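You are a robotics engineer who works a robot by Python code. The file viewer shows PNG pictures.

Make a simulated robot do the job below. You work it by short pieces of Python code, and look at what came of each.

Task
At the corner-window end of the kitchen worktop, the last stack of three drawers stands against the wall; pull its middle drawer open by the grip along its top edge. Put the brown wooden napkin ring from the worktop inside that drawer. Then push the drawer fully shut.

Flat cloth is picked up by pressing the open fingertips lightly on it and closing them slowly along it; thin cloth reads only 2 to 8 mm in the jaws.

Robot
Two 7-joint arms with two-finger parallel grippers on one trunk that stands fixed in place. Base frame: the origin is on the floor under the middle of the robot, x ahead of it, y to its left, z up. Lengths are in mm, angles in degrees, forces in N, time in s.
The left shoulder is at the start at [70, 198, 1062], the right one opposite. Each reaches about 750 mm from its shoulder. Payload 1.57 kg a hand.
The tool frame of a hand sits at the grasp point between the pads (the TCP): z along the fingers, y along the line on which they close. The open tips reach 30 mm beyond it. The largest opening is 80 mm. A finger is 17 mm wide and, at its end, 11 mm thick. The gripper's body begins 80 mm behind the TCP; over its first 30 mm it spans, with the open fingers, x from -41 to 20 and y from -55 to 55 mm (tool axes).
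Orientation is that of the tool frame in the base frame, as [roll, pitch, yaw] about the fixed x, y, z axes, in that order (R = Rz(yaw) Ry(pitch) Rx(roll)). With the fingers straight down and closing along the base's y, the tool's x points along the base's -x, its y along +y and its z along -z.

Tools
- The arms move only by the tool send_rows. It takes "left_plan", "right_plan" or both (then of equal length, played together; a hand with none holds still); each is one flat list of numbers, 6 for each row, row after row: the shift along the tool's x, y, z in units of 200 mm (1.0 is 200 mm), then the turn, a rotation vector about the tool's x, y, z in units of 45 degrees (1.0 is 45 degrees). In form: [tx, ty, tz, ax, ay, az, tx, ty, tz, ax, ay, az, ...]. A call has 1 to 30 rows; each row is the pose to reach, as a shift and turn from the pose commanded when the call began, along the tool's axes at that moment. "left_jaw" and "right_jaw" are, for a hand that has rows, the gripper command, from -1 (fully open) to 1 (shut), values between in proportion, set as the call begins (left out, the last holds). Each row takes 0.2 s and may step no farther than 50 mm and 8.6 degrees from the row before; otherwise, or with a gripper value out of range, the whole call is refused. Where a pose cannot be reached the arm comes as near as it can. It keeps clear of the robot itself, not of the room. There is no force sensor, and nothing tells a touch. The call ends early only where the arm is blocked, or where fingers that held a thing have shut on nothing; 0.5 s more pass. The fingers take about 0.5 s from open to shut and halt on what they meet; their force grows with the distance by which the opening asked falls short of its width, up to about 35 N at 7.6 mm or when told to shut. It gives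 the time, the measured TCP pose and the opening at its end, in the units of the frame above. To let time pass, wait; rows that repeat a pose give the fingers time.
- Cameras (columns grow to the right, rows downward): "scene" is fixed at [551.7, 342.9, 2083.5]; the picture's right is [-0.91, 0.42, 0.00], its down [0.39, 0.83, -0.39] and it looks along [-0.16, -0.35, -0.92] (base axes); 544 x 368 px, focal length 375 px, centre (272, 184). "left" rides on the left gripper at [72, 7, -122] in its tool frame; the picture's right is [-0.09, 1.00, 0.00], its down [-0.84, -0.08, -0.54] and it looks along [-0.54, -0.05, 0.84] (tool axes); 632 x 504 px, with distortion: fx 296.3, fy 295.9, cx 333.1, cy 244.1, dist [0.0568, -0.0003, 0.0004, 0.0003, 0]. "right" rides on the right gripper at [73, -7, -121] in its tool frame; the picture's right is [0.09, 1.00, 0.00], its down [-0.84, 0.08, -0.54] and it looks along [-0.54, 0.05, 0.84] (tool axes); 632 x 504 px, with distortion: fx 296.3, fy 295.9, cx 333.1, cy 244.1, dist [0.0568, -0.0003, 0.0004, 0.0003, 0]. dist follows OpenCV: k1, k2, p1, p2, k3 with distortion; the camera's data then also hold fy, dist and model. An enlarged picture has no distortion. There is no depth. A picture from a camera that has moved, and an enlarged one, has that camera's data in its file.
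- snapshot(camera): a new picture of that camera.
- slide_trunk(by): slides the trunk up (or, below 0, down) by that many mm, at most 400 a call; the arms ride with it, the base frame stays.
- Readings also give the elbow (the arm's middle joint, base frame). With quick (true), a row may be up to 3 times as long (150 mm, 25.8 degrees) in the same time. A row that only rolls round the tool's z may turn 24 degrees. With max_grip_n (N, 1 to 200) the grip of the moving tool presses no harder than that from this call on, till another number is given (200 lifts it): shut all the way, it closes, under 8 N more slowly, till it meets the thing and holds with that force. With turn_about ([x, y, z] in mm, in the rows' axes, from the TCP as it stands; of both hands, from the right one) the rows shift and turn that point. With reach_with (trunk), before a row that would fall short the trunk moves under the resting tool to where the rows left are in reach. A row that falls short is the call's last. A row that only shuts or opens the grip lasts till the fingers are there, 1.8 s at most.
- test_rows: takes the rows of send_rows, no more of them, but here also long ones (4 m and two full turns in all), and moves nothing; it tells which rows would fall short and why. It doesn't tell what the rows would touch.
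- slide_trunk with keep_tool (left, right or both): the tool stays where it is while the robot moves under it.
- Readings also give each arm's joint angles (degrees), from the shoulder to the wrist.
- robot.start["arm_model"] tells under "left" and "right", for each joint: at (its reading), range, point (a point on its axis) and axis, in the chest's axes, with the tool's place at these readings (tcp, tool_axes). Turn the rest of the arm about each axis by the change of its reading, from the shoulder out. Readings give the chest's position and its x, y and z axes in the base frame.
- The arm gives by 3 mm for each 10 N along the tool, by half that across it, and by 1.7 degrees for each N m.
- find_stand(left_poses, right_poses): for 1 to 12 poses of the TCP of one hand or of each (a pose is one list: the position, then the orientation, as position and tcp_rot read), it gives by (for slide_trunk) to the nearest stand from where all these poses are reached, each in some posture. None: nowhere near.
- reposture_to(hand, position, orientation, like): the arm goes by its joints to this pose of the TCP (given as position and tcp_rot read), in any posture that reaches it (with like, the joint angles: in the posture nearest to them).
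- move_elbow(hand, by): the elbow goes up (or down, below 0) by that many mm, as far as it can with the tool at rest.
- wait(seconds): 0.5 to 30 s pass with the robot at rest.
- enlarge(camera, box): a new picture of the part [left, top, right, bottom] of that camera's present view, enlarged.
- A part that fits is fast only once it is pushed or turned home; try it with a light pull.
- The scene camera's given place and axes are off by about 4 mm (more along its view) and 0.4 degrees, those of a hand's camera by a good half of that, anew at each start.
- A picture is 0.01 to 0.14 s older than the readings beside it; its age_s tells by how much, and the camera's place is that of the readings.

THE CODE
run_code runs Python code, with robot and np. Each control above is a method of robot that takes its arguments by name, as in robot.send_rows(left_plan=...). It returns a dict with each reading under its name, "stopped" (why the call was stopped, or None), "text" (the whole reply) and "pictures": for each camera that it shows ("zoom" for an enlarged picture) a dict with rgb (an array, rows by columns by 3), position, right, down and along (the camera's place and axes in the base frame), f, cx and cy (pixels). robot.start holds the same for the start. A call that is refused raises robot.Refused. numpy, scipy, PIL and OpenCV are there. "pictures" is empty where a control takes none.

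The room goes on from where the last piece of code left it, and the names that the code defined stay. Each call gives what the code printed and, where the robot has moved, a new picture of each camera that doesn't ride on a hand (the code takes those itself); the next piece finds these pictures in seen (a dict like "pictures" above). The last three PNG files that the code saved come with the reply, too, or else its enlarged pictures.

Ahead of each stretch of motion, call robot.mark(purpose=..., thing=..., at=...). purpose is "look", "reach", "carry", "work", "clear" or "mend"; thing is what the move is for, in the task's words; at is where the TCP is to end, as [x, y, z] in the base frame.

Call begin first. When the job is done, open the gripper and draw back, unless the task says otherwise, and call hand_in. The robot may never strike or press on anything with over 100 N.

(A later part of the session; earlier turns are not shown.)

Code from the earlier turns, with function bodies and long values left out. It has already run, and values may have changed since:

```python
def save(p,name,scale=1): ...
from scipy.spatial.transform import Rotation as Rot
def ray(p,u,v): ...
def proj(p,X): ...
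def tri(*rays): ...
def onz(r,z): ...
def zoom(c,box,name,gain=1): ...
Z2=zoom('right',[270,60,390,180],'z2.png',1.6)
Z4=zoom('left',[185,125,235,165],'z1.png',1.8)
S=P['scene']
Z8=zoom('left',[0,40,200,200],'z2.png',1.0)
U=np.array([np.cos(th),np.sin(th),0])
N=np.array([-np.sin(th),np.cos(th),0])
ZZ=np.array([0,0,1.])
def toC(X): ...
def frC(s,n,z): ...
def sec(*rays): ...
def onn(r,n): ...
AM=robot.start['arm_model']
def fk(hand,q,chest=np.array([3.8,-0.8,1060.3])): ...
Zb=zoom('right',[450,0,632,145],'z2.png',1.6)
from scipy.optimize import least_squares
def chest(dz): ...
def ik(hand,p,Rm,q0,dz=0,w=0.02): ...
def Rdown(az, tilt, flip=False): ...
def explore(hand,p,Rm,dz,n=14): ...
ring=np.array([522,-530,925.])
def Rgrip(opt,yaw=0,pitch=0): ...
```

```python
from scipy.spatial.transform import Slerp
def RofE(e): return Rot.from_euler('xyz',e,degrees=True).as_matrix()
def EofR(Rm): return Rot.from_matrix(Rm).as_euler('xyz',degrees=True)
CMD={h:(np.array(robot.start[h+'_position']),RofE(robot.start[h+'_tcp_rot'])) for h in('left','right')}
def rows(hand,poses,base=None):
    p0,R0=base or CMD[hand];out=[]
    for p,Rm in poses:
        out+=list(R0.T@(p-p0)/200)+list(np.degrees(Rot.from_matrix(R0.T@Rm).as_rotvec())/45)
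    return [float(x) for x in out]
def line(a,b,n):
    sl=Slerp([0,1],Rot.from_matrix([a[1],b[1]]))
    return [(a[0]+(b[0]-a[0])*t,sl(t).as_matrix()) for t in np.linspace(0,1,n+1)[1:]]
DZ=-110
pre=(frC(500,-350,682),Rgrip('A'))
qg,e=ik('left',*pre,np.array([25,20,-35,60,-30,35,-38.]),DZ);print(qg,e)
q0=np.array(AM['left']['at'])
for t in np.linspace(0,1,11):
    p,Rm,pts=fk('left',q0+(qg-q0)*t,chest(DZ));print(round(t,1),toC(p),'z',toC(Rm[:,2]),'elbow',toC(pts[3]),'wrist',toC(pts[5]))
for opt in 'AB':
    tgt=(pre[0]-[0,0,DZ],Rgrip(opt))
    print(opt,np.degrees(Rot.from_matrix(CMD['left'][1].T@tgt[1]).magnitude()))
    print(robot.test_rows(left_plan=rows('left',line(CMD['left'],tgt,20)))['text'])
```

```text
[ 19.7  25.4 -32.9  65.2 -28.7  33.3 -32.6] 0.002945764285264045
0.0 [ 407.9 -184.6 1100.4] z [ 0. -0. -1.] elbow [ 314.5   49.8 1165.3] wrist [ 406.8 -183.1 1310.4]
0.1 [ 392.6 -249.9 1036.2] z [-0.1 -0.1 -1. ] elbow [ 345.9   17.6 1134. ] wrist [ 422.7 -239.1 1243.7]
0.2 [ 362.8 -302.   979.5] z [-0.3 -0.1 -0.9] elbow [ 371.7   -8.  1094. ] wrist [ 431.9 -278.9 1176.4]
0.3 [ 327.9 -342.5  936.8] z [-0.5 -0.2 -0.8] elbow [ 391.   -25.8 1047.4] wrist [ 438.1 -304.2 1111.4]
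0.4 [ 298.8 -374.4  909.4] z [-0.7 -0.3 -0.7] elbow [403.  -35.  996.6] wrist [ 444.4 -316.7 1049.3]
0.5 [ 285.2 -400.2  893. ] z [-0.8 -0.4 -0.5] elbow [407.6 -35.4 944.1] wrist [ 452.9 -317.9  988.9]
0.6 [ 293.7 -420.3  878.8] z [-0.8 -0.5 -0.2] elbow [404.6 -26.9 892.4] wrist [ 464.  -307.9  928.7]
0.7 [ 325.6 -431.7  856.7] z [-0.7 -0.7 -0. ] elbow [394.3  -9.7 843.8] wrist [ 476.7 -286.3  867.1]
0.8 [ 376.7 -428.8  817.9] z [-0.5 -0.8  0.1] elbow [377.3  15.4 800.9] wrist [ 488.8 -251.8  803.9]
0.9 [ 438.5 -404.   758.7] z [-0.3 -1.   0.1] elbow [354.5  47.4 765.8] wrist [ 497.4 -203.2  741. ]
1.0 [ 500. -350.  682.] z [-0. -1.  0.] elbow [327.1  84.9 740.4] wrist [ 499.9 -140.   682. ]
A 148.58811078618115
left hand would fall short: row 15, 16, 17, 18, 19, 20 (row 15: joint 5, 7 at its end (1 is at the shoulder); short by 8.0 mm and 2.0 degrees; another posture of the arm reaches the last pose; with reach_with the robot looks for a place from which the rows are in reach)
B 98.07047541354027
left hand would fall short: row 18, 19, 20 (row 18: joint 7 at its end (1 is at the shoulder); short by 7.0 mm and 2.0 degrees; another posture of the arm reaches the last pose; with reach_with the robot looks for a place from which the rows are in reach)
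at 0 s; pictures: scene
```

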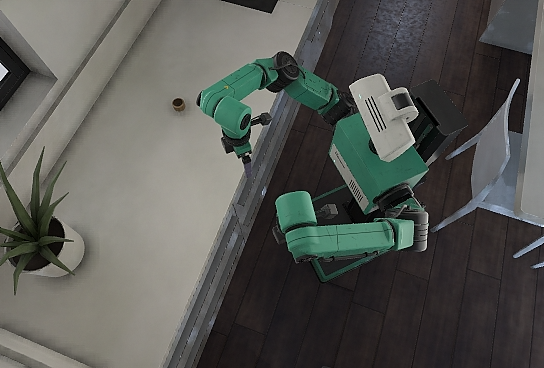

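```python
def jac(hand,q,dz):
    p,Rm,_=fk(hand,q,chest(dz));J=np.zeros((6,7))
    for i in range(7):
        d=np.zeros(7);d[i]=.01;p2,R2,_=fk(hand,q+d,chest(dz))
        J[:,i]=np.r_[p2-p,200*Rot.from_matrix(R2@Rm.T).as_rotvec()]/.01
    return p,Rm,J
def sim(hand,q,poses,dz,show=1,k=0.0):
    lo,hi=np.array(AM[hand]['range']).T;q=np.array(q,float)
    for i,(pt,Rt) in enumerate(poses):
        for it in range(8):
            p,Rm,J=jac(hand,q,dz);e=np.r_[pt-p,200*Rot.from_matrix(Rt@Rm.T).as_rotvec()]
            W=np.ones(7)
            for _ in range(3):
                Jw=J*W;Ji=(W[:,None]*Jw.T)@np.linalg.inv(Jw@Jw.T+1e-3*np.eye(6));dq=Ji@e*(.5 if it<4 else 1)
                dq+=(np.eye(7)-Ji@J)@(W*k*((lo+hi)/2-q))
                bad=((q+dq>hi)&(dq>0))|((q+dq<lo)&(dq<0))
                if not bad.any():break
                W[bad]=0
            q=np.clip(q+dq,lo,hi+.2)
        p,Rm,pts=fk(hand,q,chest(dz))
        if show and (i%show==show-1 or i==len(poses)-1):print(i+1,q.round(0),'err',np.linalg.norm(e).round(0),'tcp',toC(p).round(0),'elb',toC(pts[3]).round(0),'wr',toC(pts[5]).round(0))
    return q
def shift(poses,d): return [(p+np.array(d),Rm) for p,Rm in poses]
st=(CMD['left'][0]+[0,0,DZ],CMD['left'][1])
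sim('left',q0,line(st,pre,20),DZ,2)
def sm(t,a=0,b=1): t=np.clip((t-a)/(b-a),0,1);return t*t*(3-2*t)
def lin(t,a=0,b=1): return np.clip((t-a)/(b-a),0,1)
def lpath(st,pre,n,ya=.7,ta=.3,side=0):
    out=[];w0=st[0]-210*st[1][:,2];w1=pre[0]-210*pre[1][:,2]
    Rd=Rot.from_rotvec(U*np.pi/2).as_matrix()@pre[1]
    assert Rd[2,2]<-.9
    rv=Rot.from_matrix(Rd@st[1].T).as_rotvec()
    for t in np.linspace(0,1,n+1)[1:]:
        Rm=Rot.from_rotvec(-U*np.pi/2*lin(t,ta,1)).as_matrix()@Rot.from_rotvec(N*np.radians(side)*np.sin(np.pi*t)).as_matrix()@Rot.from_rotvec(rv*lin(t,0,ya)).as_matrix()@st[1]
        w=w0+(w1-w0)*t
        out.append((w+210*Rm[:,2],Rm))
    return out
for ya,ta,side in[(.7,.3,0),(.7,.5,0),(1,0,0),(.8,.3,20)]:
    ps=lpath(st,pre,24,ya,ta,side)+[(frC(500,-420,682),pre[1]),(frC(500,-110,682),pre[1]),(frC(500,-420,682),pre[1])]
    print(ya,ta,side);sim('left',q0,ps,DZ,4)
    print(robot.test_rows(left_plan=rows('left',shift(ps,[0,0,-DZ])))['text'])
```

```text
2 [ 161.   23. -144.   69.  -37.   98. -170.] err 0.0 tcp [ 419. -202. 1058.] elb [ 317.   81. 1167.] wr [ 384. -183. 1264.]
4 [ 164.   29. -143.   85.  -47.   81. -171.] err 0.0 tcp [ 428. -219. 1016.] elb [ 323.  106. 1163.] wr [ 363. -176. 1211.]
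6 [ 165.   33. -144.   98.  -58.   65. -172.] err 0.0 tcp [ 437. -235.  975.] elb [ 331.  122. 1156.] wr [ 349. -165. 1152.]
8 [ 164.   36. -147.  109.  -73.   49. -168.] err 0.0 tcp [ 446. -251.  933.] elb [ 340.  128. 1149.] wr [ 343. -152. 1087.]
10 [ 159.   38. -147.  117.  -99.   39. -157.] err 0.0 tcp [ 455. -268.  891.] elb [ 357.  121. 1135.] wr [ 347. -140. 1018.]
12 [ 148.   40. -145.  122. -135.   37. -138.] err 0.0 tcp [ 464. -284.  849.] elb [ 383.  107. 1110.] wr [ 361. -130.  947.]
14 [ 119.   58. -126.  123. -163.   39. -150.] err 0.0 tcp [ 473. -301.  807.] elb [ 431.  131. 1010.] wr [ 385. -123.  876.]
16 [ 100.   61. -112.  112. -163.   22. -169.] err 30.0 tcp [ 484. -319.  776.] elb [437. 134. 966.] wr [ 425. -130.  845.]
18 [ 105.   51. -123.   98. -163.    6. -169.] err 72.0 tcp [ 495. -342.  746.] elb [439.  94. 982.] wr [ 466. -150.  827.]
20 [ 102.   39. -128.   80. -163.  -10. -169.] err 114.0 tcp [ 507. -369.  712.] elb [435.  42. 978.] wr [ 506. -180.  805.]
0.7 0.3 0
4 [ 126.   44.  -94.   77.  -69.  114. -172.] err 15.0 tcp [ 417. -178.  991.] elb [ 412.   83. 1067.] wr [ 414. -171. 1201.]
8 [ 101.   48.  -71.   99.  -84.  114. -172.] err 94.0 tcp [ 381. -176.  907.] elb [437.  80. 995.] wr [ 360. -168. 1116.]
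12 [ 101.   44.  -71.  111.  -84.  114. -172.] err 231.0 tcp [ 331. -169.  893.] elb [436.  65. 997.] wr [ 291. -161. 1099.]
16 [ 101.   44.  -71.  127.  -84.  114. -172.] err 360.0 tcp [ 292. -134.  870.] elb [436.  65. 997.] wr [ 229. -120. 1070.]
20 [ 101.   46.  -71.  116.  -84.   85. -172.] err 411.0 tcp [ 277. -245.  905.] elb [436.  74. 996.] wr [ 277. -145. 1090.]
24 [ 101.   46.  -71.  113.  -84.   85. -172.] err 459.0 tcp [ 293. -254.  913.] elb [436.  74. 996.] wr [ 292. -153. 1097.]
27 [ 101.   46.  -71.  108.  -84.   85. -172.] err 478.0 tcp [ 315. -265.  922.] elb [436.  74. 996.] wr [ 315. -162. 1105.]
left hand would fall short: row 4, 5, 6, 7, 8, 9, 10, 11, 12, 13, 14, 15, 16, 17, 18, 19, 20, 21, 22, 23, 24, 25, 26, 27 (row 4: joint 6, 7 at its end (1 is at the shoulder); short by 21.0 mm and 7.0 degrees; another posture of the arm reaches the last pose; with reach_with the robot looks for a place from which the rows are in reach)
0.7 0.5 0
4 [ 126.   44.  -94.   77.  -69.  114. -172.] err 15.0 tcp [ 417. -178.  991.] elb [ 412.   83. 1067.] wr [ 414. -171. 1201.]
8 [ 101.   50.  -71.  102.  -84.  114. -172.] err 93.0 tcp [ 382. -165.  905.] elb [437.  91. 994.] wr [ 357. -157. 1113.]
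12 [ 101.   51.  -71.  125.  -84.  114. -172.] err 207.0 tcp [ 321. -125.  874.] elb [437.  95. 993.] wr [ 263. -117. 1076.]
16 [ 101.   51.  -71.  139.  -84.  114. -172.] err 344.0 tcp [291. -92. 852.] elb [437.  95. 993.] wr [ 214.  -76. 1046.]
20 [ 101.   57.  -71.  129.  -84.   82. -172.] err 409.0 tcp [ 275. -205.  889.] elb [436. 120. 989.] wr [ 269.  -98. 1070.]
24 [ 101.   65.  -71.  125.  -84.   72. -172.] err 450.0 tcp [ 320. -228.  922.] elb [430. 155. 984.] wr [ 313.  -89. 1079.]
27 [ 130.   53. -140.  117. -124.   39. -172.] err 302.0 tcp [ 475. -241.  744.] elb [ 422.  123. 1040.] wr [ 387. -120.  891.]
left hand would fall short: row 4, 5, 6, 7, 8, 9, 10, 11, 12, 13, 14, 15, 16, 17, 18, 19, 20, 21, 22, 23, 24, 25, 26, 27 (row 4: joint 6, 7 at its end (1 is at the shoulder); short by 21.0 mm and 7.0 degrees; another posture of the arm reaches the last pose; with reach_with the robot looks for a place from which the rows are in reach)
1 0 0
4 [ 141.   40. -120.   75.  -51.   92. -172.] err 0.0 tcp [ 425. -233. 1003.] elb [ 388.   90. 1105.] wr [ 425. -177. 1205.]
8 [  97.   47.  -68.   90.  -87.   91. -172.] err 41.0 tcp [ 419. -269.  928.] elb [438.  77. 985.] wr [ 411. -176. 1117.]
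12 [  97.   46.  -68.   94.  -87.   91. -172.] err 155.0 tcp [ 388. -270.  924.] elb [438.  72. 985.] wr [ 381. -179. 1113.]
16 [  97.   46.  -68.  101.  -87.   91. -172.] err 263.0 tcp [ 358. -263.  917.] elb [438.  72. 985.] wr [ 351. -173. 1107.]
20 [  97.   46.  -68.  107.  -87.   91. -172.] err 363.0 tcp [ 328. -252.  909.] elb [438.  72. 985.] wr [ 320. -164. 1099.]
24 [  97.   46.  -68.  115.  -87.   91. -172.] err 455.0 tcp [ 297. -237.  898.] elb [438.  72. 985.] wr [ 288. -150. 1089.]
27 [  97.   54.  -68.  111.  -87.   70. -172.] err 468.0 tcp [ 334. -288.  949.] elb [439. 105. 982.] wr [ 337. -138. 1095.]
left hand would fall short: row 6, 7, 8, 9, 10, 11, 12, 13, 14, 15, 16, 17, 18, 19, 20, 21, 22, 23, 24, 25, 26, 27 (row 6: joint 7 at its end (1 is at the shoulder); short by 6.0 mm and 2.0 degrees; another posture of the arm reaches the last pose; with reach_with the robot looks for a place from which the rows are in reach)
0.8 0.3 20
4 [ 135.   41. -110.   75.  -50.  111. -172.] err 0.0 tcp [ 389. -178.  999.] elb [ 399.   85. 1089.] wr [ 425. -177. 1205.]
8 [  80.   45.  -50.   96.  -78.  115. -172.] err 44.0 tcp [ 351. -183.  902.] elb [440.  71. 936.] wr [ 405. -159. 1104.]
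12 [  69.   43.  -39.  111.  -83.  115. -172.] err 178.0 tcp [ 308. -172.  884.] elb [435.  68. 902.] wr [ 349. -134. 1087.]
16 [  69.   43.  -39.  126.  -83.  115. -172.] err 325.0 tcp [ 266. -144.  874.] elb [435.  68. 902.] wr [ 285. -100. 1078.]
20 [  69.   58.  -39.  135.  -83.   93. -172.] err 426.0 tcp [ 263. -164.  879.] elb [436. 132. 919.] wr [ 283.  -64. 1063.]
24 [  69.   58.  -39.  126.  -83.   93. -172.] err 484.0 tcp [ 300. -184.  893.] elb [436. 132. 919.] wr [ 322.  -81. 1074.]
27 [  44.  -11. -147.    2.  -90.  -72. -172.] err 422.0 tcp [ 260. -432.  595.] elb [252. -63. 762.] wr [ 317. -237.  543.]
left hand would fall short: row 6, 7, 8, 9, 10, 11, 12, 13, 14, 15, 16, 17, 18, 19, 20, 21, 22, 23, 24, 25, 26, 27 (row 6: joint 6, 7 at its end (1 is at the shoulder); short by 16.0 mm and 5.0 degrees; another posture of the arm reaches the last pose; with reach_with the robot looks for a place from which the rows are in reach)
at 0 s; pictures: scene
```

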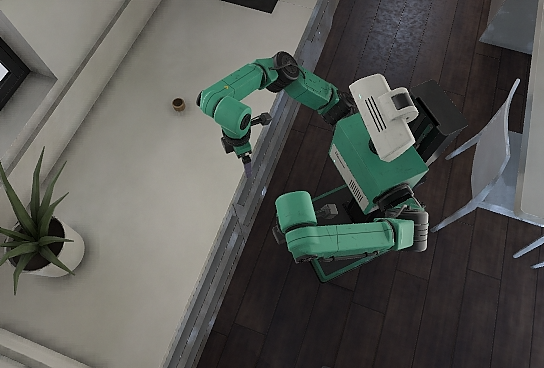

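```python
preB=(frC(500,-350,682),Rgrip('B'))
for qs in ([66,40,-100,60,-135,-38,-55.],[85,35,-130,60,-110,-45,-60.]):
    qg,e=ik('left',*preB,np.array(qs),DZ);print(qg,e)
    ps=[]
    for i,t in enumerate(np.linspace(0,1,21)[1:]):
        p,Rm,pts=fk('left',q0+(qg-q0)*t,chest(DZ));ps.append((p,Rm))
        if i%2:print(round(t,1),toC(p),'z',toC(Rm[:,2]),'elbow',toC(pts[3]),'wrist',toC(pts[5]))
    ps+=[(frC(500,n,682),preB[1]) for n in(-420,-300,-200,-110,-250,-420)]
    sim('left',q0,ps,DZ,2)
    print(robot.test_rows(left_plan=rows('left',shift(ps,[0,0,-DZ])))['text'])
print('slerp');sim('left',q0,line(st,preB,20),DZ,2)
```

```text
[  65.5   43.5  -99.7   62.1 -134.4  -38.7  -56.6] 0.001152461917405419
0.1 [ 471.3 -232.5 1042.3] z [ 0.1 -0.1 -1. ] elbow [ 342.5   35.1 1142.8] wrist [ 442.5 -213.8 1249.4]
0.2 [ 527.2 -274.2  985.3] z [ 0.3 -0.2 -0.9] elbow [ 367.2   23.6 1116. ] wrist [ 471.2 -236.1 1184.1]
0.3 [ 572.8 -310.7  931.5] z [ 0.4 -0.3 -0.9] elbow [ 388.4   15.8 1085.8] wrist [ 493.2 -250.1 1116.2]
0.4 [ 605.7 -342.2  882.2] z [ 0.5 -0.4 -0.8] elbow [ 405.6   11.8 1053.2] wrist [ 508.9 -255.9 1047.4]
0.5 [ 624.3 -367.9  837.8] z [ 0.5 -0.5 -0.7] elbow [ 418.7   11.9 1019.1] wrist [ 518.8 -253.8  979. ]
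0.6 [ 627.5 -386.5  798.4] z [ 0.5 -0.7 -0.5] elbow [427.7  16.2 984.8] wrist [ 523.4 -244.2  912.4]
0.7 [ 615.4 -396.1  763.7] z [ 0.4 -0.8 -0.4] elbow [432.5  24.5 951.2] wrist [ 523.2 -227.5  848.5]
0.8 [ 588.7 -394.5  733.1] z [ 0.3 -0.9 -0.3] elbow [433.4  36.5 919.3] wrist [ 518.9 -204.2  788.2]
0.9 [ 549.4 -379.6  706. ] z [ 0.2 -1.  -0.1] elbow [430.7  52.  890. ] wrist [ 510.9 -174.9  732.5]
1.0 [ 500. -350.  682.] z [-0. -1.  0.] elbow [424.9  70.4 864.1] wrist [ 500. -140.  682.]
2 [ 150.   18. -147.   52.  -36.   98. -157.] err 0.0 tcp [ 471. -233. 1042.] elb [ 336.   35. 1148.] wr [ 442. -214. 1249.]
4 [ 142.   20. -147.   54.  -42.   81. -147.] err 0.0 tcp [ 527. -274.  985.] elb [ 356.   22. 1127.] wr [ 471. -236. 1184.]
6 [ 135.   21. -147.   55.  -47.   64. -137.] err 0.0 tcp [ 573. -311.  932.] elb [ 373.   12. 1103.] wr [ 493. -250. 1116.]
8 [ 128.   22. -147.   57.  -53.   46. -127.] err 0.0 tcp [ 606. -342.  882.] elb [ 389.    4. 1078.] wr [ 509. -256. 1047.]
10 [ 120.   23. -147.   58.  -58.   28. -117.] err 0.0 tcp [ 624. -368.  838.] elb [ 402.   -1. 1051.] wr [ 519. -254.  979.]
12 [ 113.   25. -147.   59.  -62.   10. -108.] err 0.0 tcp [ 628. -387.  798.] elb [ 412.   -3. 1022.] wr [ 523. -244.  912.]
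14 [ 102.   31. -137.   59.  -67.   -4. -108.] err 0.0 tcp [ 615. -396.  764.] elb [427.  11. 977.] wr [ 523. -228.  848.]
16 [  89.   36. -122.   59.  -99.  -13.  -84.] err 0.0 tcp [ 589. -394.  733.] elb [433.  27. 934.] wr [ 519. -204.  788.]
18 [  84.   37. -125.   59. -104.  -31.  -73.] err 0.0 tcp [ 549. -380.  706.] elb [432.  34. 913.] wr [ 511. -175.  732.]
20 [  78.   38. -127.   59. -110.  -48.  -63.] err 0.0 tcp [ 500. -350.  682.] elb [430.  42. 893.] wr [ 500. -140.  682.]
22 [  81.   47. -129.   69. -112.  -51.  -66.] err 0.0 tcp [ 500. -300.  682.] elb [436.  82. 903.] wr [500. -90. 682.]
24 [  91.   78. -143.   84. -132.  -63.  -62.] err 0.0 tcp [ 500. -110.  682.] elb [408. 214. 930.] wr [500. 100. 682.]
26 [  75.   22. -127.   39. -110.  -47.  -55.] err 0.0 tcp [ 500. -420.  682.] elb [402. -21. 875.] wr [ 500. -210.  682.]
every row is in reach
[  79.4   37.  -129.2   59.2 -108.4  -49.4  -63.7] 0.0017495872909339982
0.1 [ 474.4 -232.2 1048. ] z [ 0.1 -0.1 -1. ] elbow [ 338.6   36.6 1146.2] wrist [ 444.2 -209.5 1254.5]
0.2 [ 535.1 -272.1  996.6] z [ 0.3 -0.2 -0.9] elbow [ 360.5   25.6 1123.7] wrist [ 475.5 -229.4 1193.4]
0.3 [ 586.1 -305.8  947.3] z [ 0.4 -0.3 -0.9] elbow [ 379.7   17.1 1098.4] wrist [ 500.6 -242.4 1128.3]
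0.4 [ 623.9 -334.5  900.7] z [ 0.5 -0.4 -0.8] elbow [ 396.1   11.3 1070.9] wrist [ 519.1 -248.2 1060.9]
0.5 [ 645.7 -358.5  856.5] z [ 0.5 -0.5 -0.6] elbow [ 409.5    8.5 1041.8] wrist [ 531.  -246.9  992.4]
0.6 [ 649.5 -377.2  814.6] z [ 0.5 -0.7 -0.5] elbow [ 419.7    8.7 1011.7] wrist [ 536.5 -238.4  924.4]
0.7 [ 635.  -388.4  775.1] z [ 0.5 -0.8 -0.4] elbow [426.8  11.9 981.3] wrist [ 535.7 -223.1  858.2]
0.8 [ 603.1 -389.5  738.9] z [ 0.4 -0.9 -0.3] elbow [430.6  18.1 951.3] wrist [ 529.  -201.2  795. ]
0.9 [ 556.6 -377.5  707.2] z [ 0.2 -1.  -0.1] elbow [431.5  27.2 922.3] wrist [ 516.9 -173.3  735.9]
1.0 [ 500. -350.  682.] z [-0. -1. -0.] elbow [429.5  39.  894.9] wrist [ 500. -140.  682.]
2 [ 150.   19. -147.   51.  -36.   98. -157.] err 0.0 tcp [ 474. -232. 1048.] elb [ 336.   36. 1148.] wr [ 444. -209. 1255.]
4 [ 143.   20. -147.   52.  -42.   81. -147.] err 0.0 tcp [ 535. -272.  997.] elb [ 356.   25. 1128.] wr [ 476. -229. 1193.]
6 [ 136.   21. -147.   53.  -48.   64. -137.] err 0.0 tcp [ 586. -306.  947.] elb [ 374.   15. 1105.] wr [ 501. -242. 1128.]
8 [ 128.   23. -147.   54.  -54.   46. -127.] err 0.0 tcp [ 624. -334.  901.] elb [ 389.    8. 1080.] wr [ 519. -248. 1061.]
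10 [ 121.   24. -147.   55.  -59.   29. -118.] err 0.0 tcp [ 646. -359.  856.] elb [ 402.    3. 1053.] wr [ 531. -247.  992.]
12 [ 114.   26. -147.   56.  -63.   12. -110.] err 0.0 tcp [ 650. -377.  815.] elb [ 413.    1. 1024.] wr [ 536. -238.  924.]
14 [ 101.   32. -135.   57.  -67.   -2. -113.] err 0.0 tcp [ 635. -388.  775.] elb [429.  16. 976.] wr [ 536. -223.  858.]
16 [  48.   35.  -56.   58.  -66.    8. -169.] err 0.0 tcp [ 603. -390.  739.] elb [400.  54. 817.] wr [ 529. -201.  795.]
18 [  11.   15.    4.   68. -104.   34. -169.] err 212.0 tcp [ 582. -276.  618.] elb [287.  85. 719.] wr [509. -97. 698.]
20 [  51.   45.  -74.   67. -160.  -31.  -45.] err 0.0 tcp [ 500. -350.  682.] elb [413.  91. 836.] wr [ 500. -140.  682.]
22 [  48.   55.  -75.   75. -156.  -34.  -48.] err 0.0 tcp [ 500. -300.  682.] elb [414. 133. 846.] wr [500. -90. 682.]
24 [  33.   84.  -76.   87. -146.  -56.  -54.] err 0.0 tcp [ 500. -110.  682.] elb [388. 239. 910.] wr [500. 100. 682.]
26 [  58.   29.  -77.   48. -163.  -32.  -41.] err 0.0 tcp [ 500. -420.  682.] elb [400.  17. 833.] wr [ 500. -210.  682.]
every row is in reach
slerp
2 [ 157.   26. -146.   64.  -28.  100. -159.] err 0.0 tcp [ 419. -202. 1058.] elb [ 336.   81. 1155.] wr [ 431. -170. 1265.]
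4 [ 157.   35. -146.   76.  -29.   86. -154.] err 0.0 tcp [ 428. -219. 1016.] elb [ 357.  108. 1138.] wr [ 449. -155. 1215.]
6 [ 154.   43. -147.   86.  -30.   71. -152.] err 0.0 tcp [ 437. -235.  975.] elb [ 376.  130. 1115.] wr [ 465. -141. 1160.]
8 [ 150.   51. -147.   93.  -32.   57. -151.] err 0.0 tcp [ 446. -251.  933.] elb [ 395.  147. 1085.] wr [ 479. -130. 1101.]
10 [ 142.   58. -147.   98.  -31.   43. -155.] err 0.0 tcp [ 455. -268.  891.] elb [ 410.  157. 1052.] wr [ 489. -121. 1037.]
12 [ 128.   63. -142.  101.  -25.   29. -165.] err 0.0 tcp [ 464. -284.  849.] elb [ 422.  161. 1014.] wr [ 497. -116.  970.]
14 [  89.   68. -107.   99.  -29.   22. -172.] err 0.0 tcp [ 473. -301.  807.] elb [430. 163. 940.] wr [ 501. -114.  900.]
16 [  36.   56.  -52.   89.  -47.   26. -172.] err 0.0 tcp [ 482. -317.  766.] elb [403. 152. 834.] wr [ 503. -118.  828.]
18 [  12.  -16.   34.   75. -127.   78. -172.] err 7.0 tcp [ 434. -306.  613.] elb [203.   1. 716.] wr [ 466. -110.  679.]
20 [  10.   16.   -1.   78.  -88.   45. -172.] err 57.0 tcp [ 506. -314.  702.] elb [288.  89. 719.] wr [ 495. -108.  741.]
at 0 s; pictures: scene
```

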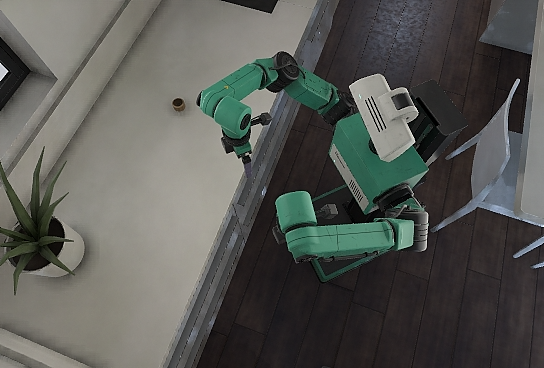

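```python
qr=np.array(AM['right']['at'])
for DZ_,azp,azd,tilt in[(-110,-45,20,22),(-130,-45,25,22)]:
    sr=(CMD['right'][0]+[0,0,DZ_],CMD['right'][1])
    Rp=Rdown(azp,tilt);Rq=Rdown(azd,tilt)
    g=(ring+[0,0,15],Rp);a=(g[0]-70*Rp[:,2],Rp);up=(g[0]+[0,0,80],Rp)
    ov=(frC(390,-300,1000),Rq);dn=(frC(410,-310,480),Rq)
    ps=line(sr,a,6)+[g,up]+line(up,ov,8)+line(ov,dn,8)
    sim('right',qr,ps,DZ_,2)
    print(robot.test_rows(right_plan=rows('right',shift(ps,[0,0,-DZ_])))['text'])
```

```text
2 [ 141.   42. -114.   62.  -69.  112. -149.] err 0.0 tcp [ 146. -501. 1029.] elb [ -99. -394. 1100.] wr [ 139. -475. 1237.]
4 [ 143.   51. -120.   55.  -81.  107. -154.] err 0.0 tcp [  71. -609. 1017.] elb [-134. -401. 1082.] wr [  64. -556. 1220.]
6 [ 137.   50. -123.   31.  -87.   96. -162.] err 0.0 tcp [  -4. -718. 1005.] elb [-119. -410. 1072.] wr [  -5. -639. 1200.]
8 [ 133.   40. -143.   12.  -65.   93. -171.] err 10.0 tcp [  -5. -738. 1017.] elb [ -77. -411. 1073.] wr [  -5. -653. 1209.]
10 [ 151.   46. -141.   57.  -68.   91. -155.] err 0.0 tcp [  94. -633. 1015.] elb [-133. -386. 1103.] wr [  72. -558. 1210.]
12 [ 151.   40. -134.   73.  -62.   87. -148.] err 0.0 tcp [ 193. -522. 1010.] elb [-112. -375. 1121.] wr [ 150. -456. 1205.]
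14 [ 146.   25. -125.   73.  -54.   82. -148.] err 0.0 tcp [ 291. -411. 1005.] elb [ -48. -355. 1137.] wr [ 232. -359. 1200.]
16 [ 138.    4. -118.   56.  -48.   81. -155.] err 0.0 tcp [ 390. -300. 1000.] elb [  41. -310. 1129.] wr [ 319. -267. 1195.]
18 [ 131.    7. -123.   74.  -56.   62. -145.] err 0.0 tcp [ 395. -302.  870.] elb [  47. -337. 1103.] wr [ 324. -269. 1065.]
20 [ 119.    2. -131.   77.  -64.   47. -137.] err 0.0 tcp [ 400. -305.  740.] elb [  79. -344. 1057.] wr [ 329. -272.  935.]
22 [ 102.   -6. -140.   65.  -70.   35. -133.] err 0.0 tcp [ 405. -307.  610.] elb [ 115. -334.  980.] wr [ 334. -274.  805.]
24 [  72.  -13. -144.   33.  -69.   30. -147.] err 0.0 tcp [ 410. -310.  480.] elb [ 118. -296.  858.] wr [ 339. -277.  675.]
right hand would fall short: row 8 (row 8: joint 7 at its end (1 is at the shoulder); short by 26.0 mm and 0.0 degrees; another posture of the arm reaches the last pose; with reach_with the robot looks for a place from which the rows are in reach)
2 [ 141.   41. -114.   61.  -69.  113. -150.] err 0.0 tcp [ 146. -501. 1015.] elb [ -96. -392. 1082.] wr [ 139. -475. 1223.]
4 [ 143.   49. -120.   51.  -81.  108. -156.] err 0.0 tcp [  71. -609. 1010.] elb [-127. -398. 1069.] wr [  64. -556. 1213.]
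6 [ 136.   44. -123.   21.  -86.   98. -167.] err 0.0 tcp [  -4. -718. 1005.] elb [ -98. -407. 1060.] wr [  -5. -639. 1200.]
8 [ 136.   39. -146.   13.  -64.   93. -171.] err 17.0 tcp [  -5. -734. 1014.] elb [ -81. -406. 1061.] wr [  -7. -644. 1204.]
10 [ 151.   43. -142.   52.  -65.   93. -159.] err 0.0 tcp [  94. -633. 1015.] elb [-123. -382. 1091.] wr [  70. -558. 1210.]
12 [ 152.   38. -134.   69.  -59.   89. -153.] err 0.0 tcp [ 193. -522. 1010.] elb [-108. -370. 1107.] wr [ 148. -458. 1205.]
14 [ 147.   24. -125.   69.  -51.   84. -154.] err 0.0 tcp [ 291. -411. 1005.] elb [ -48. -350. 1121.] wr [ 229. -363. 1200.]
16 [ 139.    3. -118.   52.  -45.   83. -162.] err 0.0 tcp [ 390. -300. 1000.] elb [  42. -306. 1111.] wr [ 316. -273. 1195.]
18 [ 132.    8. -123.   73.  -53.   63. -152.] err 0.0 tcp [ 395. -302.  870.] elb [  41. -337. 1088.] wr [ 321. -276. 1065.]
20 [ 121.    4. -131.   78.  -61.   47. -145.] err 0.0 tcp [ 400. -305.  740.] elb [  70. -347. 1046.] wr [ 326. -278.  935.]
22 [ 105.   -4. -139.   68.  -67.   35. -141.] err 0.0 tcp [ 405. -307.  610.] elb [ 107. -340.  974.] wr [ 331. -281.  805.]
24 [  78.  -11. -144.   41.  -67.   29. -150.] err 0.0 tcp [ 410. -310.  480.] elb [ 119. -311.  860.] wr [ 336. -283.  675.]
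right hand would fall short: row 8, 9 (row 8: joint 7 at its end (1 is at the shoulder); short by 46.0 mm and 0.0 degrees; another posture of the arm reaches the last pose; with reach_with the robot looks for a place from which the rows are in reach)
at 0 s; pictures: scene
```

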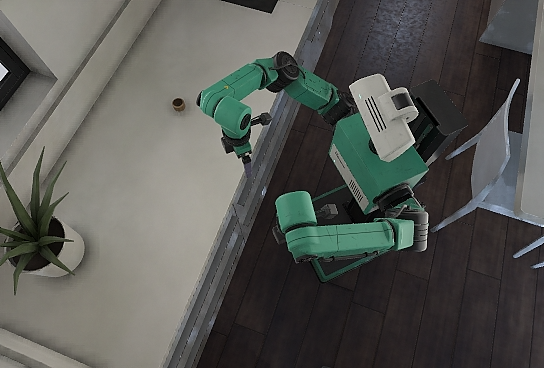

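```python
def show(r):
    print('t',r['t'],'stopped',r['stopped'],'chest',r.get('chest position'))
    for h in('left','right'):
        print(h,'snz',toC(r[h+'_position']),r[h+'_tcp_rot'],'w',r[h+'_gripper_width'],'q',r[h+'_joint angles'],'elb',toC(r[h+'_elbow']))
def meas(r,h): return (np.array(r[h+'_position']),RofE(r[h+'_tcp_rot']))
def steps(base,ps):
    a=[base]+ps
    return max(np.linalg.norm(a[i+1][0]-a[i][0]) for i in range(len(ps))),max(np.degrees(Rot.from_matrix(a[i][1].T@a[i+1][1]).magnitude()) for i in range(len(ps)))
def jaw(w): return 1-w/40
qg,e=ik('left',*preB,np.array([66,40,-100,60,-135,-38,-55.]),DZ)
ps=[]
for t in np.linspace(0,1,19)[1:]:
    t=.6*t+.4*sm(t)
    p,Rm,pts=fk('left',q0+(qg-q0)*t,chest(DZ));ps.append((p+N*45*np.sin(np.pi*t**1.6)-U*30*np.sin(np.pi*t),Rm))
ps[-1]=preB
print([toC(p).round(0).tolist() for p,_ in ps],steps(st,ps))
tail=[(frC(500,n,682),preB[1]) for n in(-420,-300,-200,-110,-250,-420)]
t1=robot.test_rows(left_plan=rows('left',shift(ps+tail,[0,0,-DZ])))['text'];print(t1)
assert 'every row' in t1
robot.mark(purpose='reach',thing='grip of the middle drawer',at=preB[0].tolist())
r=robot.slide_trunk(by=DZ);show(r)
for h in CMD: CMD[h]=meas(r,h)
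t2=robot.test_rows(left_plan=rows('left',ps+tail))['text'];print(t2)
assert 'every row' in t2
r=robot.send_rows(left_plan=rows('left',ps),left_jaw=jaw(40));show(r);CMD['left']=meas(r,'left')
L2=robot.snapshot(camera='left')['pictures']['left'];save(L2,'left.png',2)
```

```text
[[429.0, -202.0, 1079.0], [452.0, -221.0, 1054.0], [477.0, -240.0, 1025.0], [502.0, -259.0, 994.0], [527.0, -276.0, 962.0], [550.0, -292.0, 930.0], [569.0, -306.0, 898.0], [584.0, -318.0, 867.0], [594.0, -329.0, 838.0], [599.0, -338.0, 811.0], [598.0, -346.0, 787.0], [592.0, -352.0, 765.0], [581.0, -356.0, 746.0], [567.0, -359.0, 729.0], [550.0, -359.0, 714.0], [533.0, -358.0, 701.0], [516.0, -355.0, 691.0], [500.0, -350.0, 682.0]] (np.float64(44.11034066039137), np.float64(8.319533214765336))
every row is in reach
t 1.9 stopped None chest [1.5, 0.3, 952.2]
left snz [ 410.3 -185.7 1100.3] [-179.8, 0.3, -179.9] w 80.2 q [156.7, 17.2, -146.7, 49.6, -29.4, 115.2, -166.6] elb [ 314.4   51.  1167.6]
right snz [ 220.7 -392.1 1041.6] [-180.0, -0.2, 180.0] w 79.7 q [136.5, 26.7, -107.4, 58.3, -56.7, 115.4, -147.2] elb [ -31.2 -371.9 1116.6]
every row is in reach
t 6.6 stopped None chest [1.9, 0.6, 951.8]
left snz [ 499.8 -348.7  681.6] [-90.2, 0.2, -135.2] w 39.9 q [60.2, 45.1, -89.6, 64.7, -143.6, -35.2, -53.4] elb [423.1  82.6 853.2]
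right snz [ 221.3 -391.1 1041.9] [-180.0, -0.2, 180.0] w 79.7 q [136.5, 26.7, -107.5, 58.3, -56.6, 115.3, -147.2] elb [ -31.2 -371.9 1116.6]
at 7 s; pictures: scene, left.png
```

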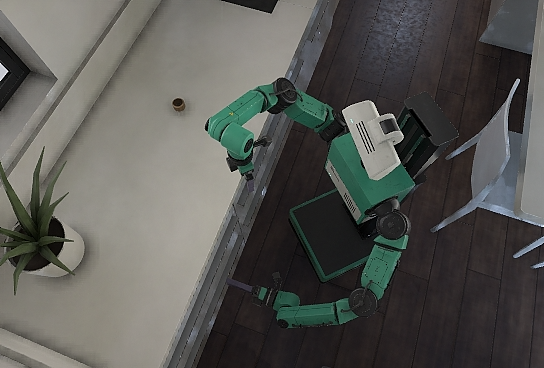

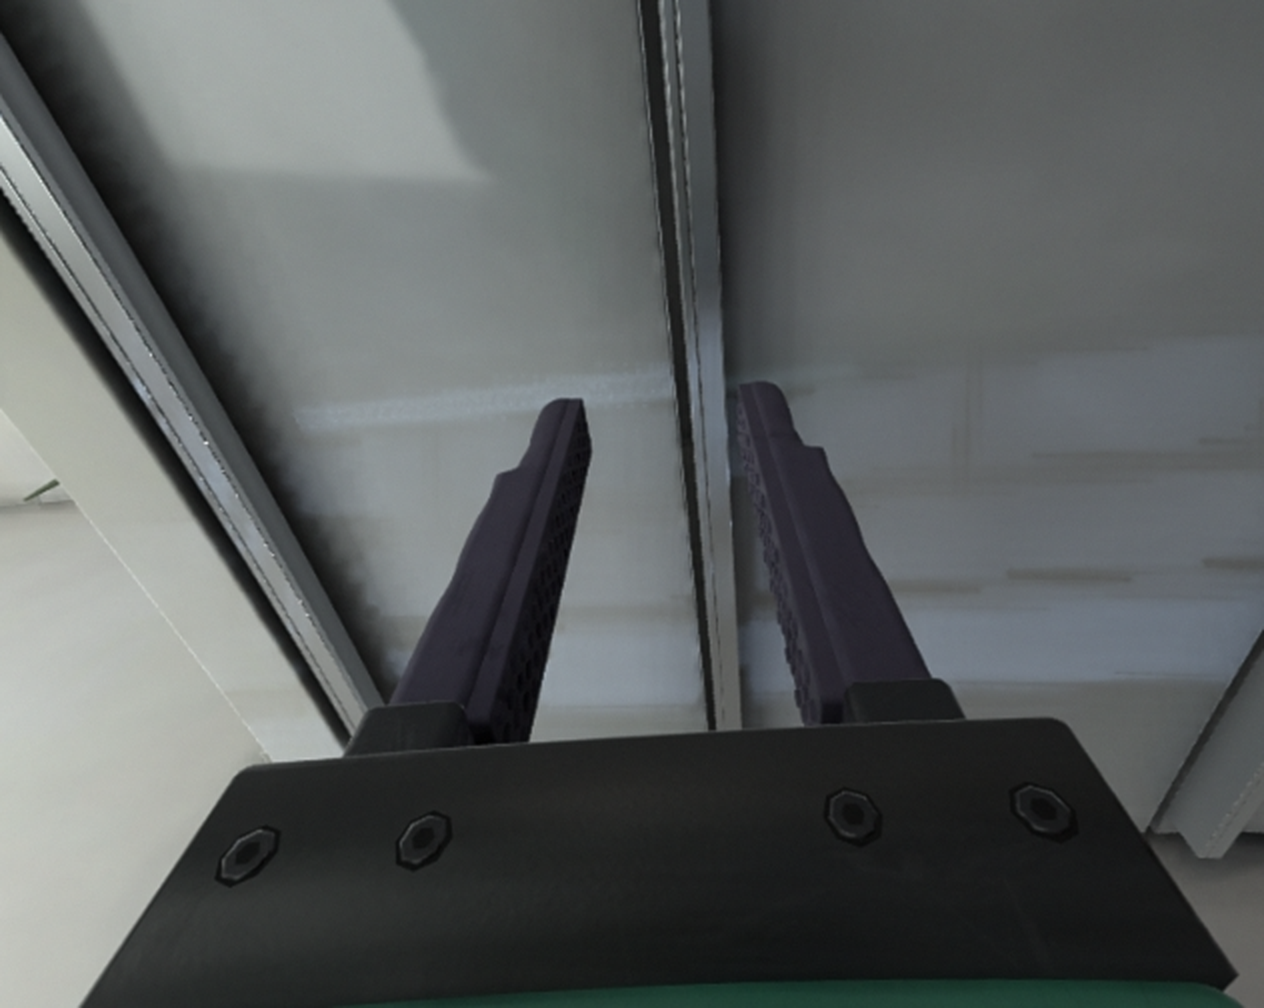

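```python
Zd=zoom('left',[305,50,375,110],'z1.png',1.6)
Ze=zoom('left',[20,110,140,210],'z2.png',1.3)
Zf=zoom('scene',[205,262,265,306],'z3.png',1.8)
print(toC(L2['position']))
```

```text
z1.png (504, 632, 3) {'f': 2603.7, 'cx': 256.2, 'cy': 1670.2}
z2.png (504, 632, 3) {'f': 1529.9, 'cx': 1564.1, 'cy': 671.8}
z3.png (368, 544, 3) {'f': 3133.2, 'cx': 581.5, 'cy': -652.4}
[ 427.4 -226.2  673.4]
at 7 s; pictures: z1.png, z2.png, z3.png
```

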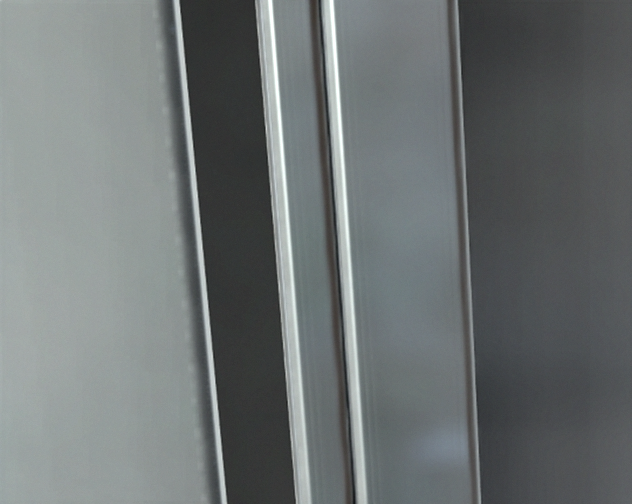

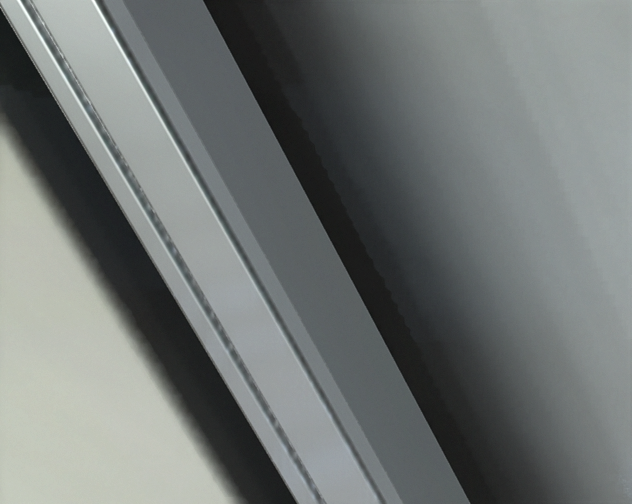

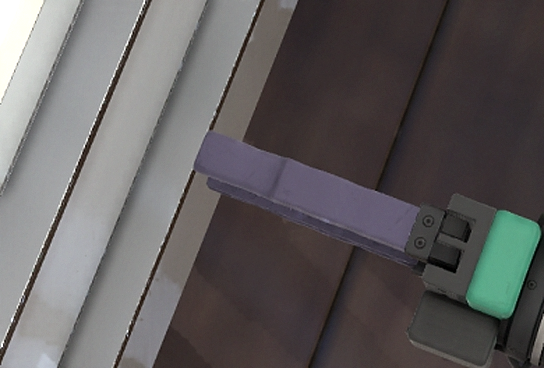

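```python
print('mid top edge',sec(ray(Zd,276,252),ray(Z4,218,213)),sec(ray(Zd,276,252),ray(Z2,311,296)))
print('mid lip bottom',sec(ray(Zd,470,252),ray(Z4,243,194)))
print('top grip top',sec(ray(Ze,146,252),ray(Z8,467,411)),'lip',sec(ray(Ze,243,252),ray(Z8,475,404)))
print('top drawer lower edge',sec(ray(Zd,198,252),ray(Z4,150,340)),sec(ray(Zd,198,252),ray(Z2,272,338)))
for n in(-428,-430):
    a=toC(onn(ray(Ze,168,252),n));print(a,toC(onz(ray(Ze,338,252),a[2])))
print('scene: tips',toC(onz(ray(Zf,193,168),702)),toC(onz(ray(Zf,206,180),661.6)),'grip',toC(onz(ray(Zf,74,180),680)),toC(onz(ray(Zf,40,95),686)))
print('dir',[toC(onn(ray(L2,*uv),-430)) for uv in[(356,0),(364,200),(371,360)]])
```

```text
mid top edge (array([-434.2,  672.9]), array([0., 0.])) (array([-433.7,  672.9]), array([-0.,  0.]))
mid lip bottom (array([-434.9,  659.3]), array([0., 0.]))
top grip top (array([-430.7,  869.2]), array([-0., -0.])) lip (array([-432.3,  857.6]), array([-0.,  0.]))
top drawer lower edge (array([-458.4,  679. ]), array([-0., -0.])) (array([-458.1,  678.9]), array([0., 0.]))
[ 472.5 -428.   863.7] [ 480.9 -455.   863.7]
[ 472.9 -430.   865.6] [ 481.5 -457.3  865.6]
scene: tips [ 504.4 -371.4  702. ] [ 503.5 -370.5  661.6] grip [ 524.9 -421.9  680. ] [ 496.9 -449.4  686. ]
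dir [array([ 407.7, -430. ,  659. ]), array([ 521. , -430. ,  658.7]), array([ 709.5, -430. ,  658.7])]
at 7 s; pictures: none, as the robot has not moved
```

```python
RB=Rgrip('B')
ps=[(frC(500,-368,671),RB),(frC(500,-394,666),RB),(frC(500,-414,666),RB),(frC(500,-423,666),RB)]
robot.mark(purpose='reach',thing='grip of the middle drawer',at=ps[-1][0].tolist())
r=robot.send_rows(left_plan=rows('left',ps));show(r);CMD['left']=ps[-1]
r=robot.send_rows(left_plan=[0]*6,left_jaw=1);show(r)
L3=robot.snapshot(camera='left')['pictures']['left'];save(L3,'left.png',2)
Zf=zoom('scene',[195,255,255,299],'z3.png',1.8)
```

```text
t 8.0 stopped None chest [3.9, 0.0, 951.2]
left snz [ 499.2 -422.4  665.5] [-89.9, -0.3, -135.3] w 39.9 q [63.5, 23.4, -94.3, 37.1, -143.7, -40.2, -47.2] elb [392.2  -7.7 843.8]
right snz [ 221.2 -391.1 1042. ] [-180.0, -0.2, 180.0] w 79.7 q [136.5, 26.7, -107.4, 58.5, -56.6, 115.3, -147.1] elb [ -31.2 -371.9 1116.6]
t 8.8 stopped None chest [3.9, -0.1, 951.1]
left snz [ 501.3 -423.6  666.4] [-90.0, 0.1, -135.2] w 12.7 q [63.5, 23.3, -94.2, 36.7, -143.8, -40.4, -47.3] elb [392.2  -7.7 843.8]
right snz [ 221.2 -391.2 1041.9] [-180.0, -0.2, 180.0] w 79.7 q [136.5, 26.7, -107.4, 58.4, -56.6, 115.3, -147.1] elb [ -31.2 -371.9 1116.6]
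z3.png (368, 544, 3) {'f': 3133.2, 'cx': 665.1, 'cy': -593.8}
at 9 s; pictures: scene, left.png, z3.png
```

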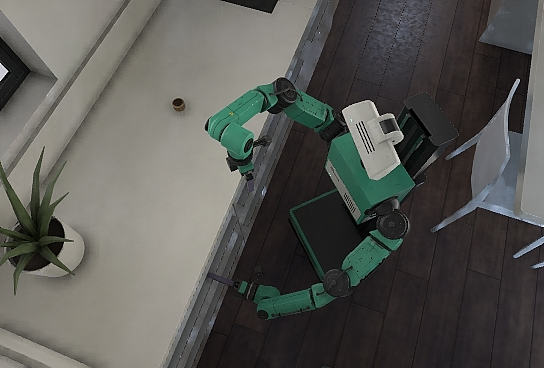

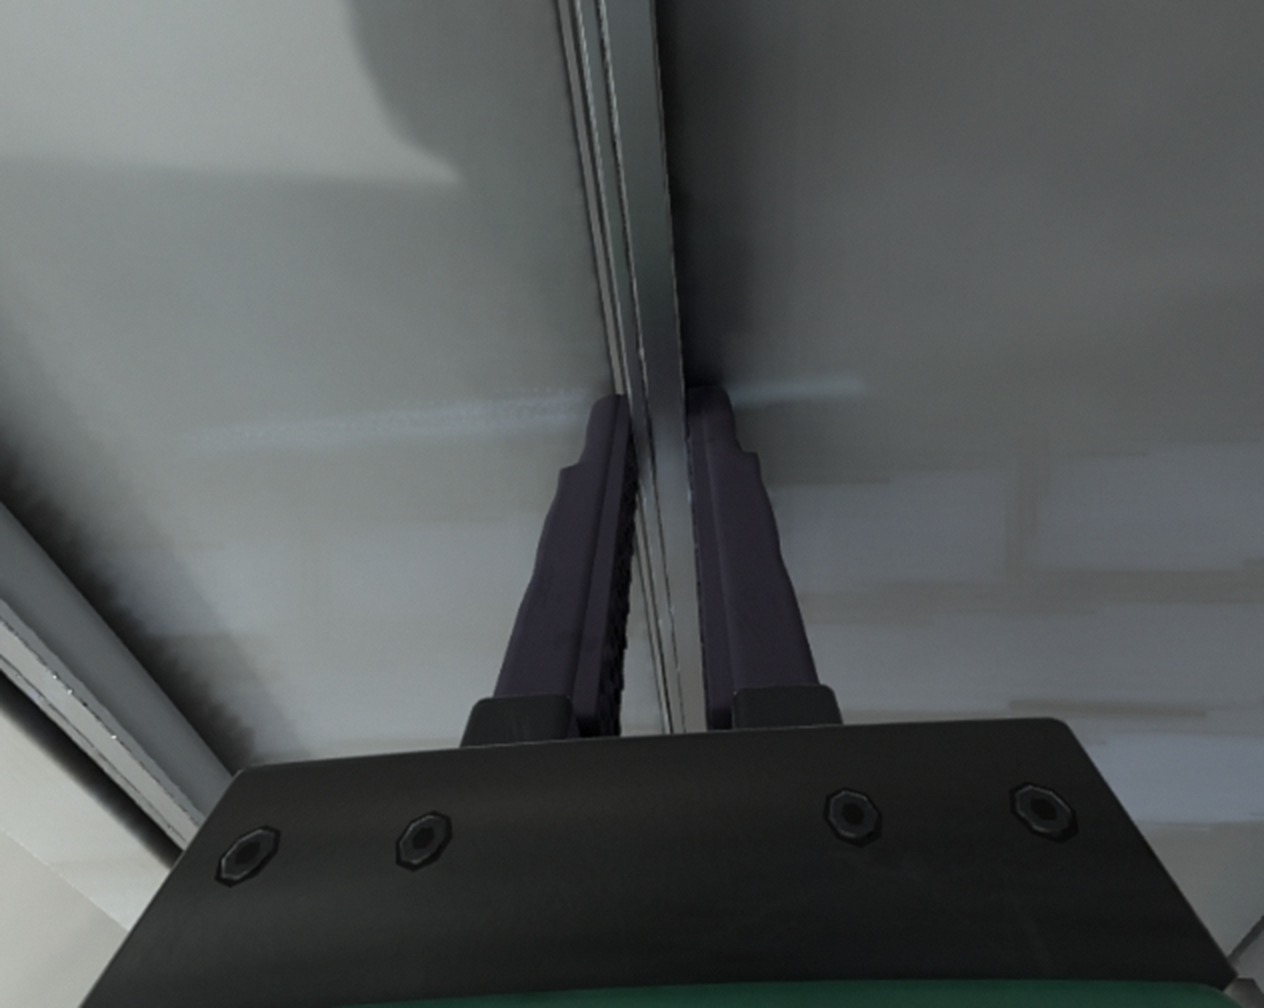

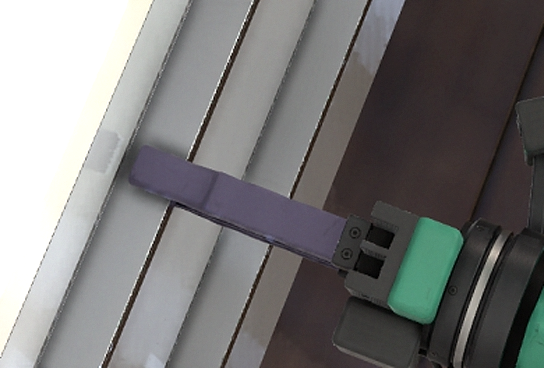

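```python
ps=[(frC(500.5,-423+270*sm(t),666),RB) for t in np.linspace(0,1,17)[1:]]
t=robot.test_rows(left_plan=rows('left',ps))['text'];print(t);assert 'every row' in t
robot.mark(purpose='work',thing='middle drawer, pulled open by its grip',at=ps[-1][0].tolist())
r=robot.send_rows(left_plan=rows('left',ps));show(r);CMD['left']=ps[-1]
L4=robot.snapshot(camera='left')['pictures']['left'];save(L4,'left.png',2)
R4=robot.snapshot(camera='right')['pictures']['right'];save(R4,'right.png',2)
Zg=zoom('scene',[150,190,350,368],'z3.png',1.6)
```

```text
every row is in reach
t 12.3 stopped None chest [3.5, 0.4, 951.2]
left snz [ 500.5 -153.1  665.1] [-89.8, 0.0, -135.0] w 12.8 q [54.0, 75.1, -98.3, 81.9, -140.2, -54.3, -59.0] elb [407.4 208.1 893.3]
right snz [ 221.7 -390.9 1041.7] [-180.0, -0.2, 180.0] w 79.7 q [136.4, 26.6, -107.5, 58.3, -56.7, 115.3, -147.2] elb [ -31.2 -371.9 1116.6]
z3.png (368, 544, 3) {'f': 774.5, 'cx': 317.5, 'cy': -12.4}
at 12 s; pictures: scene, left.png, right.png, z3.png
```

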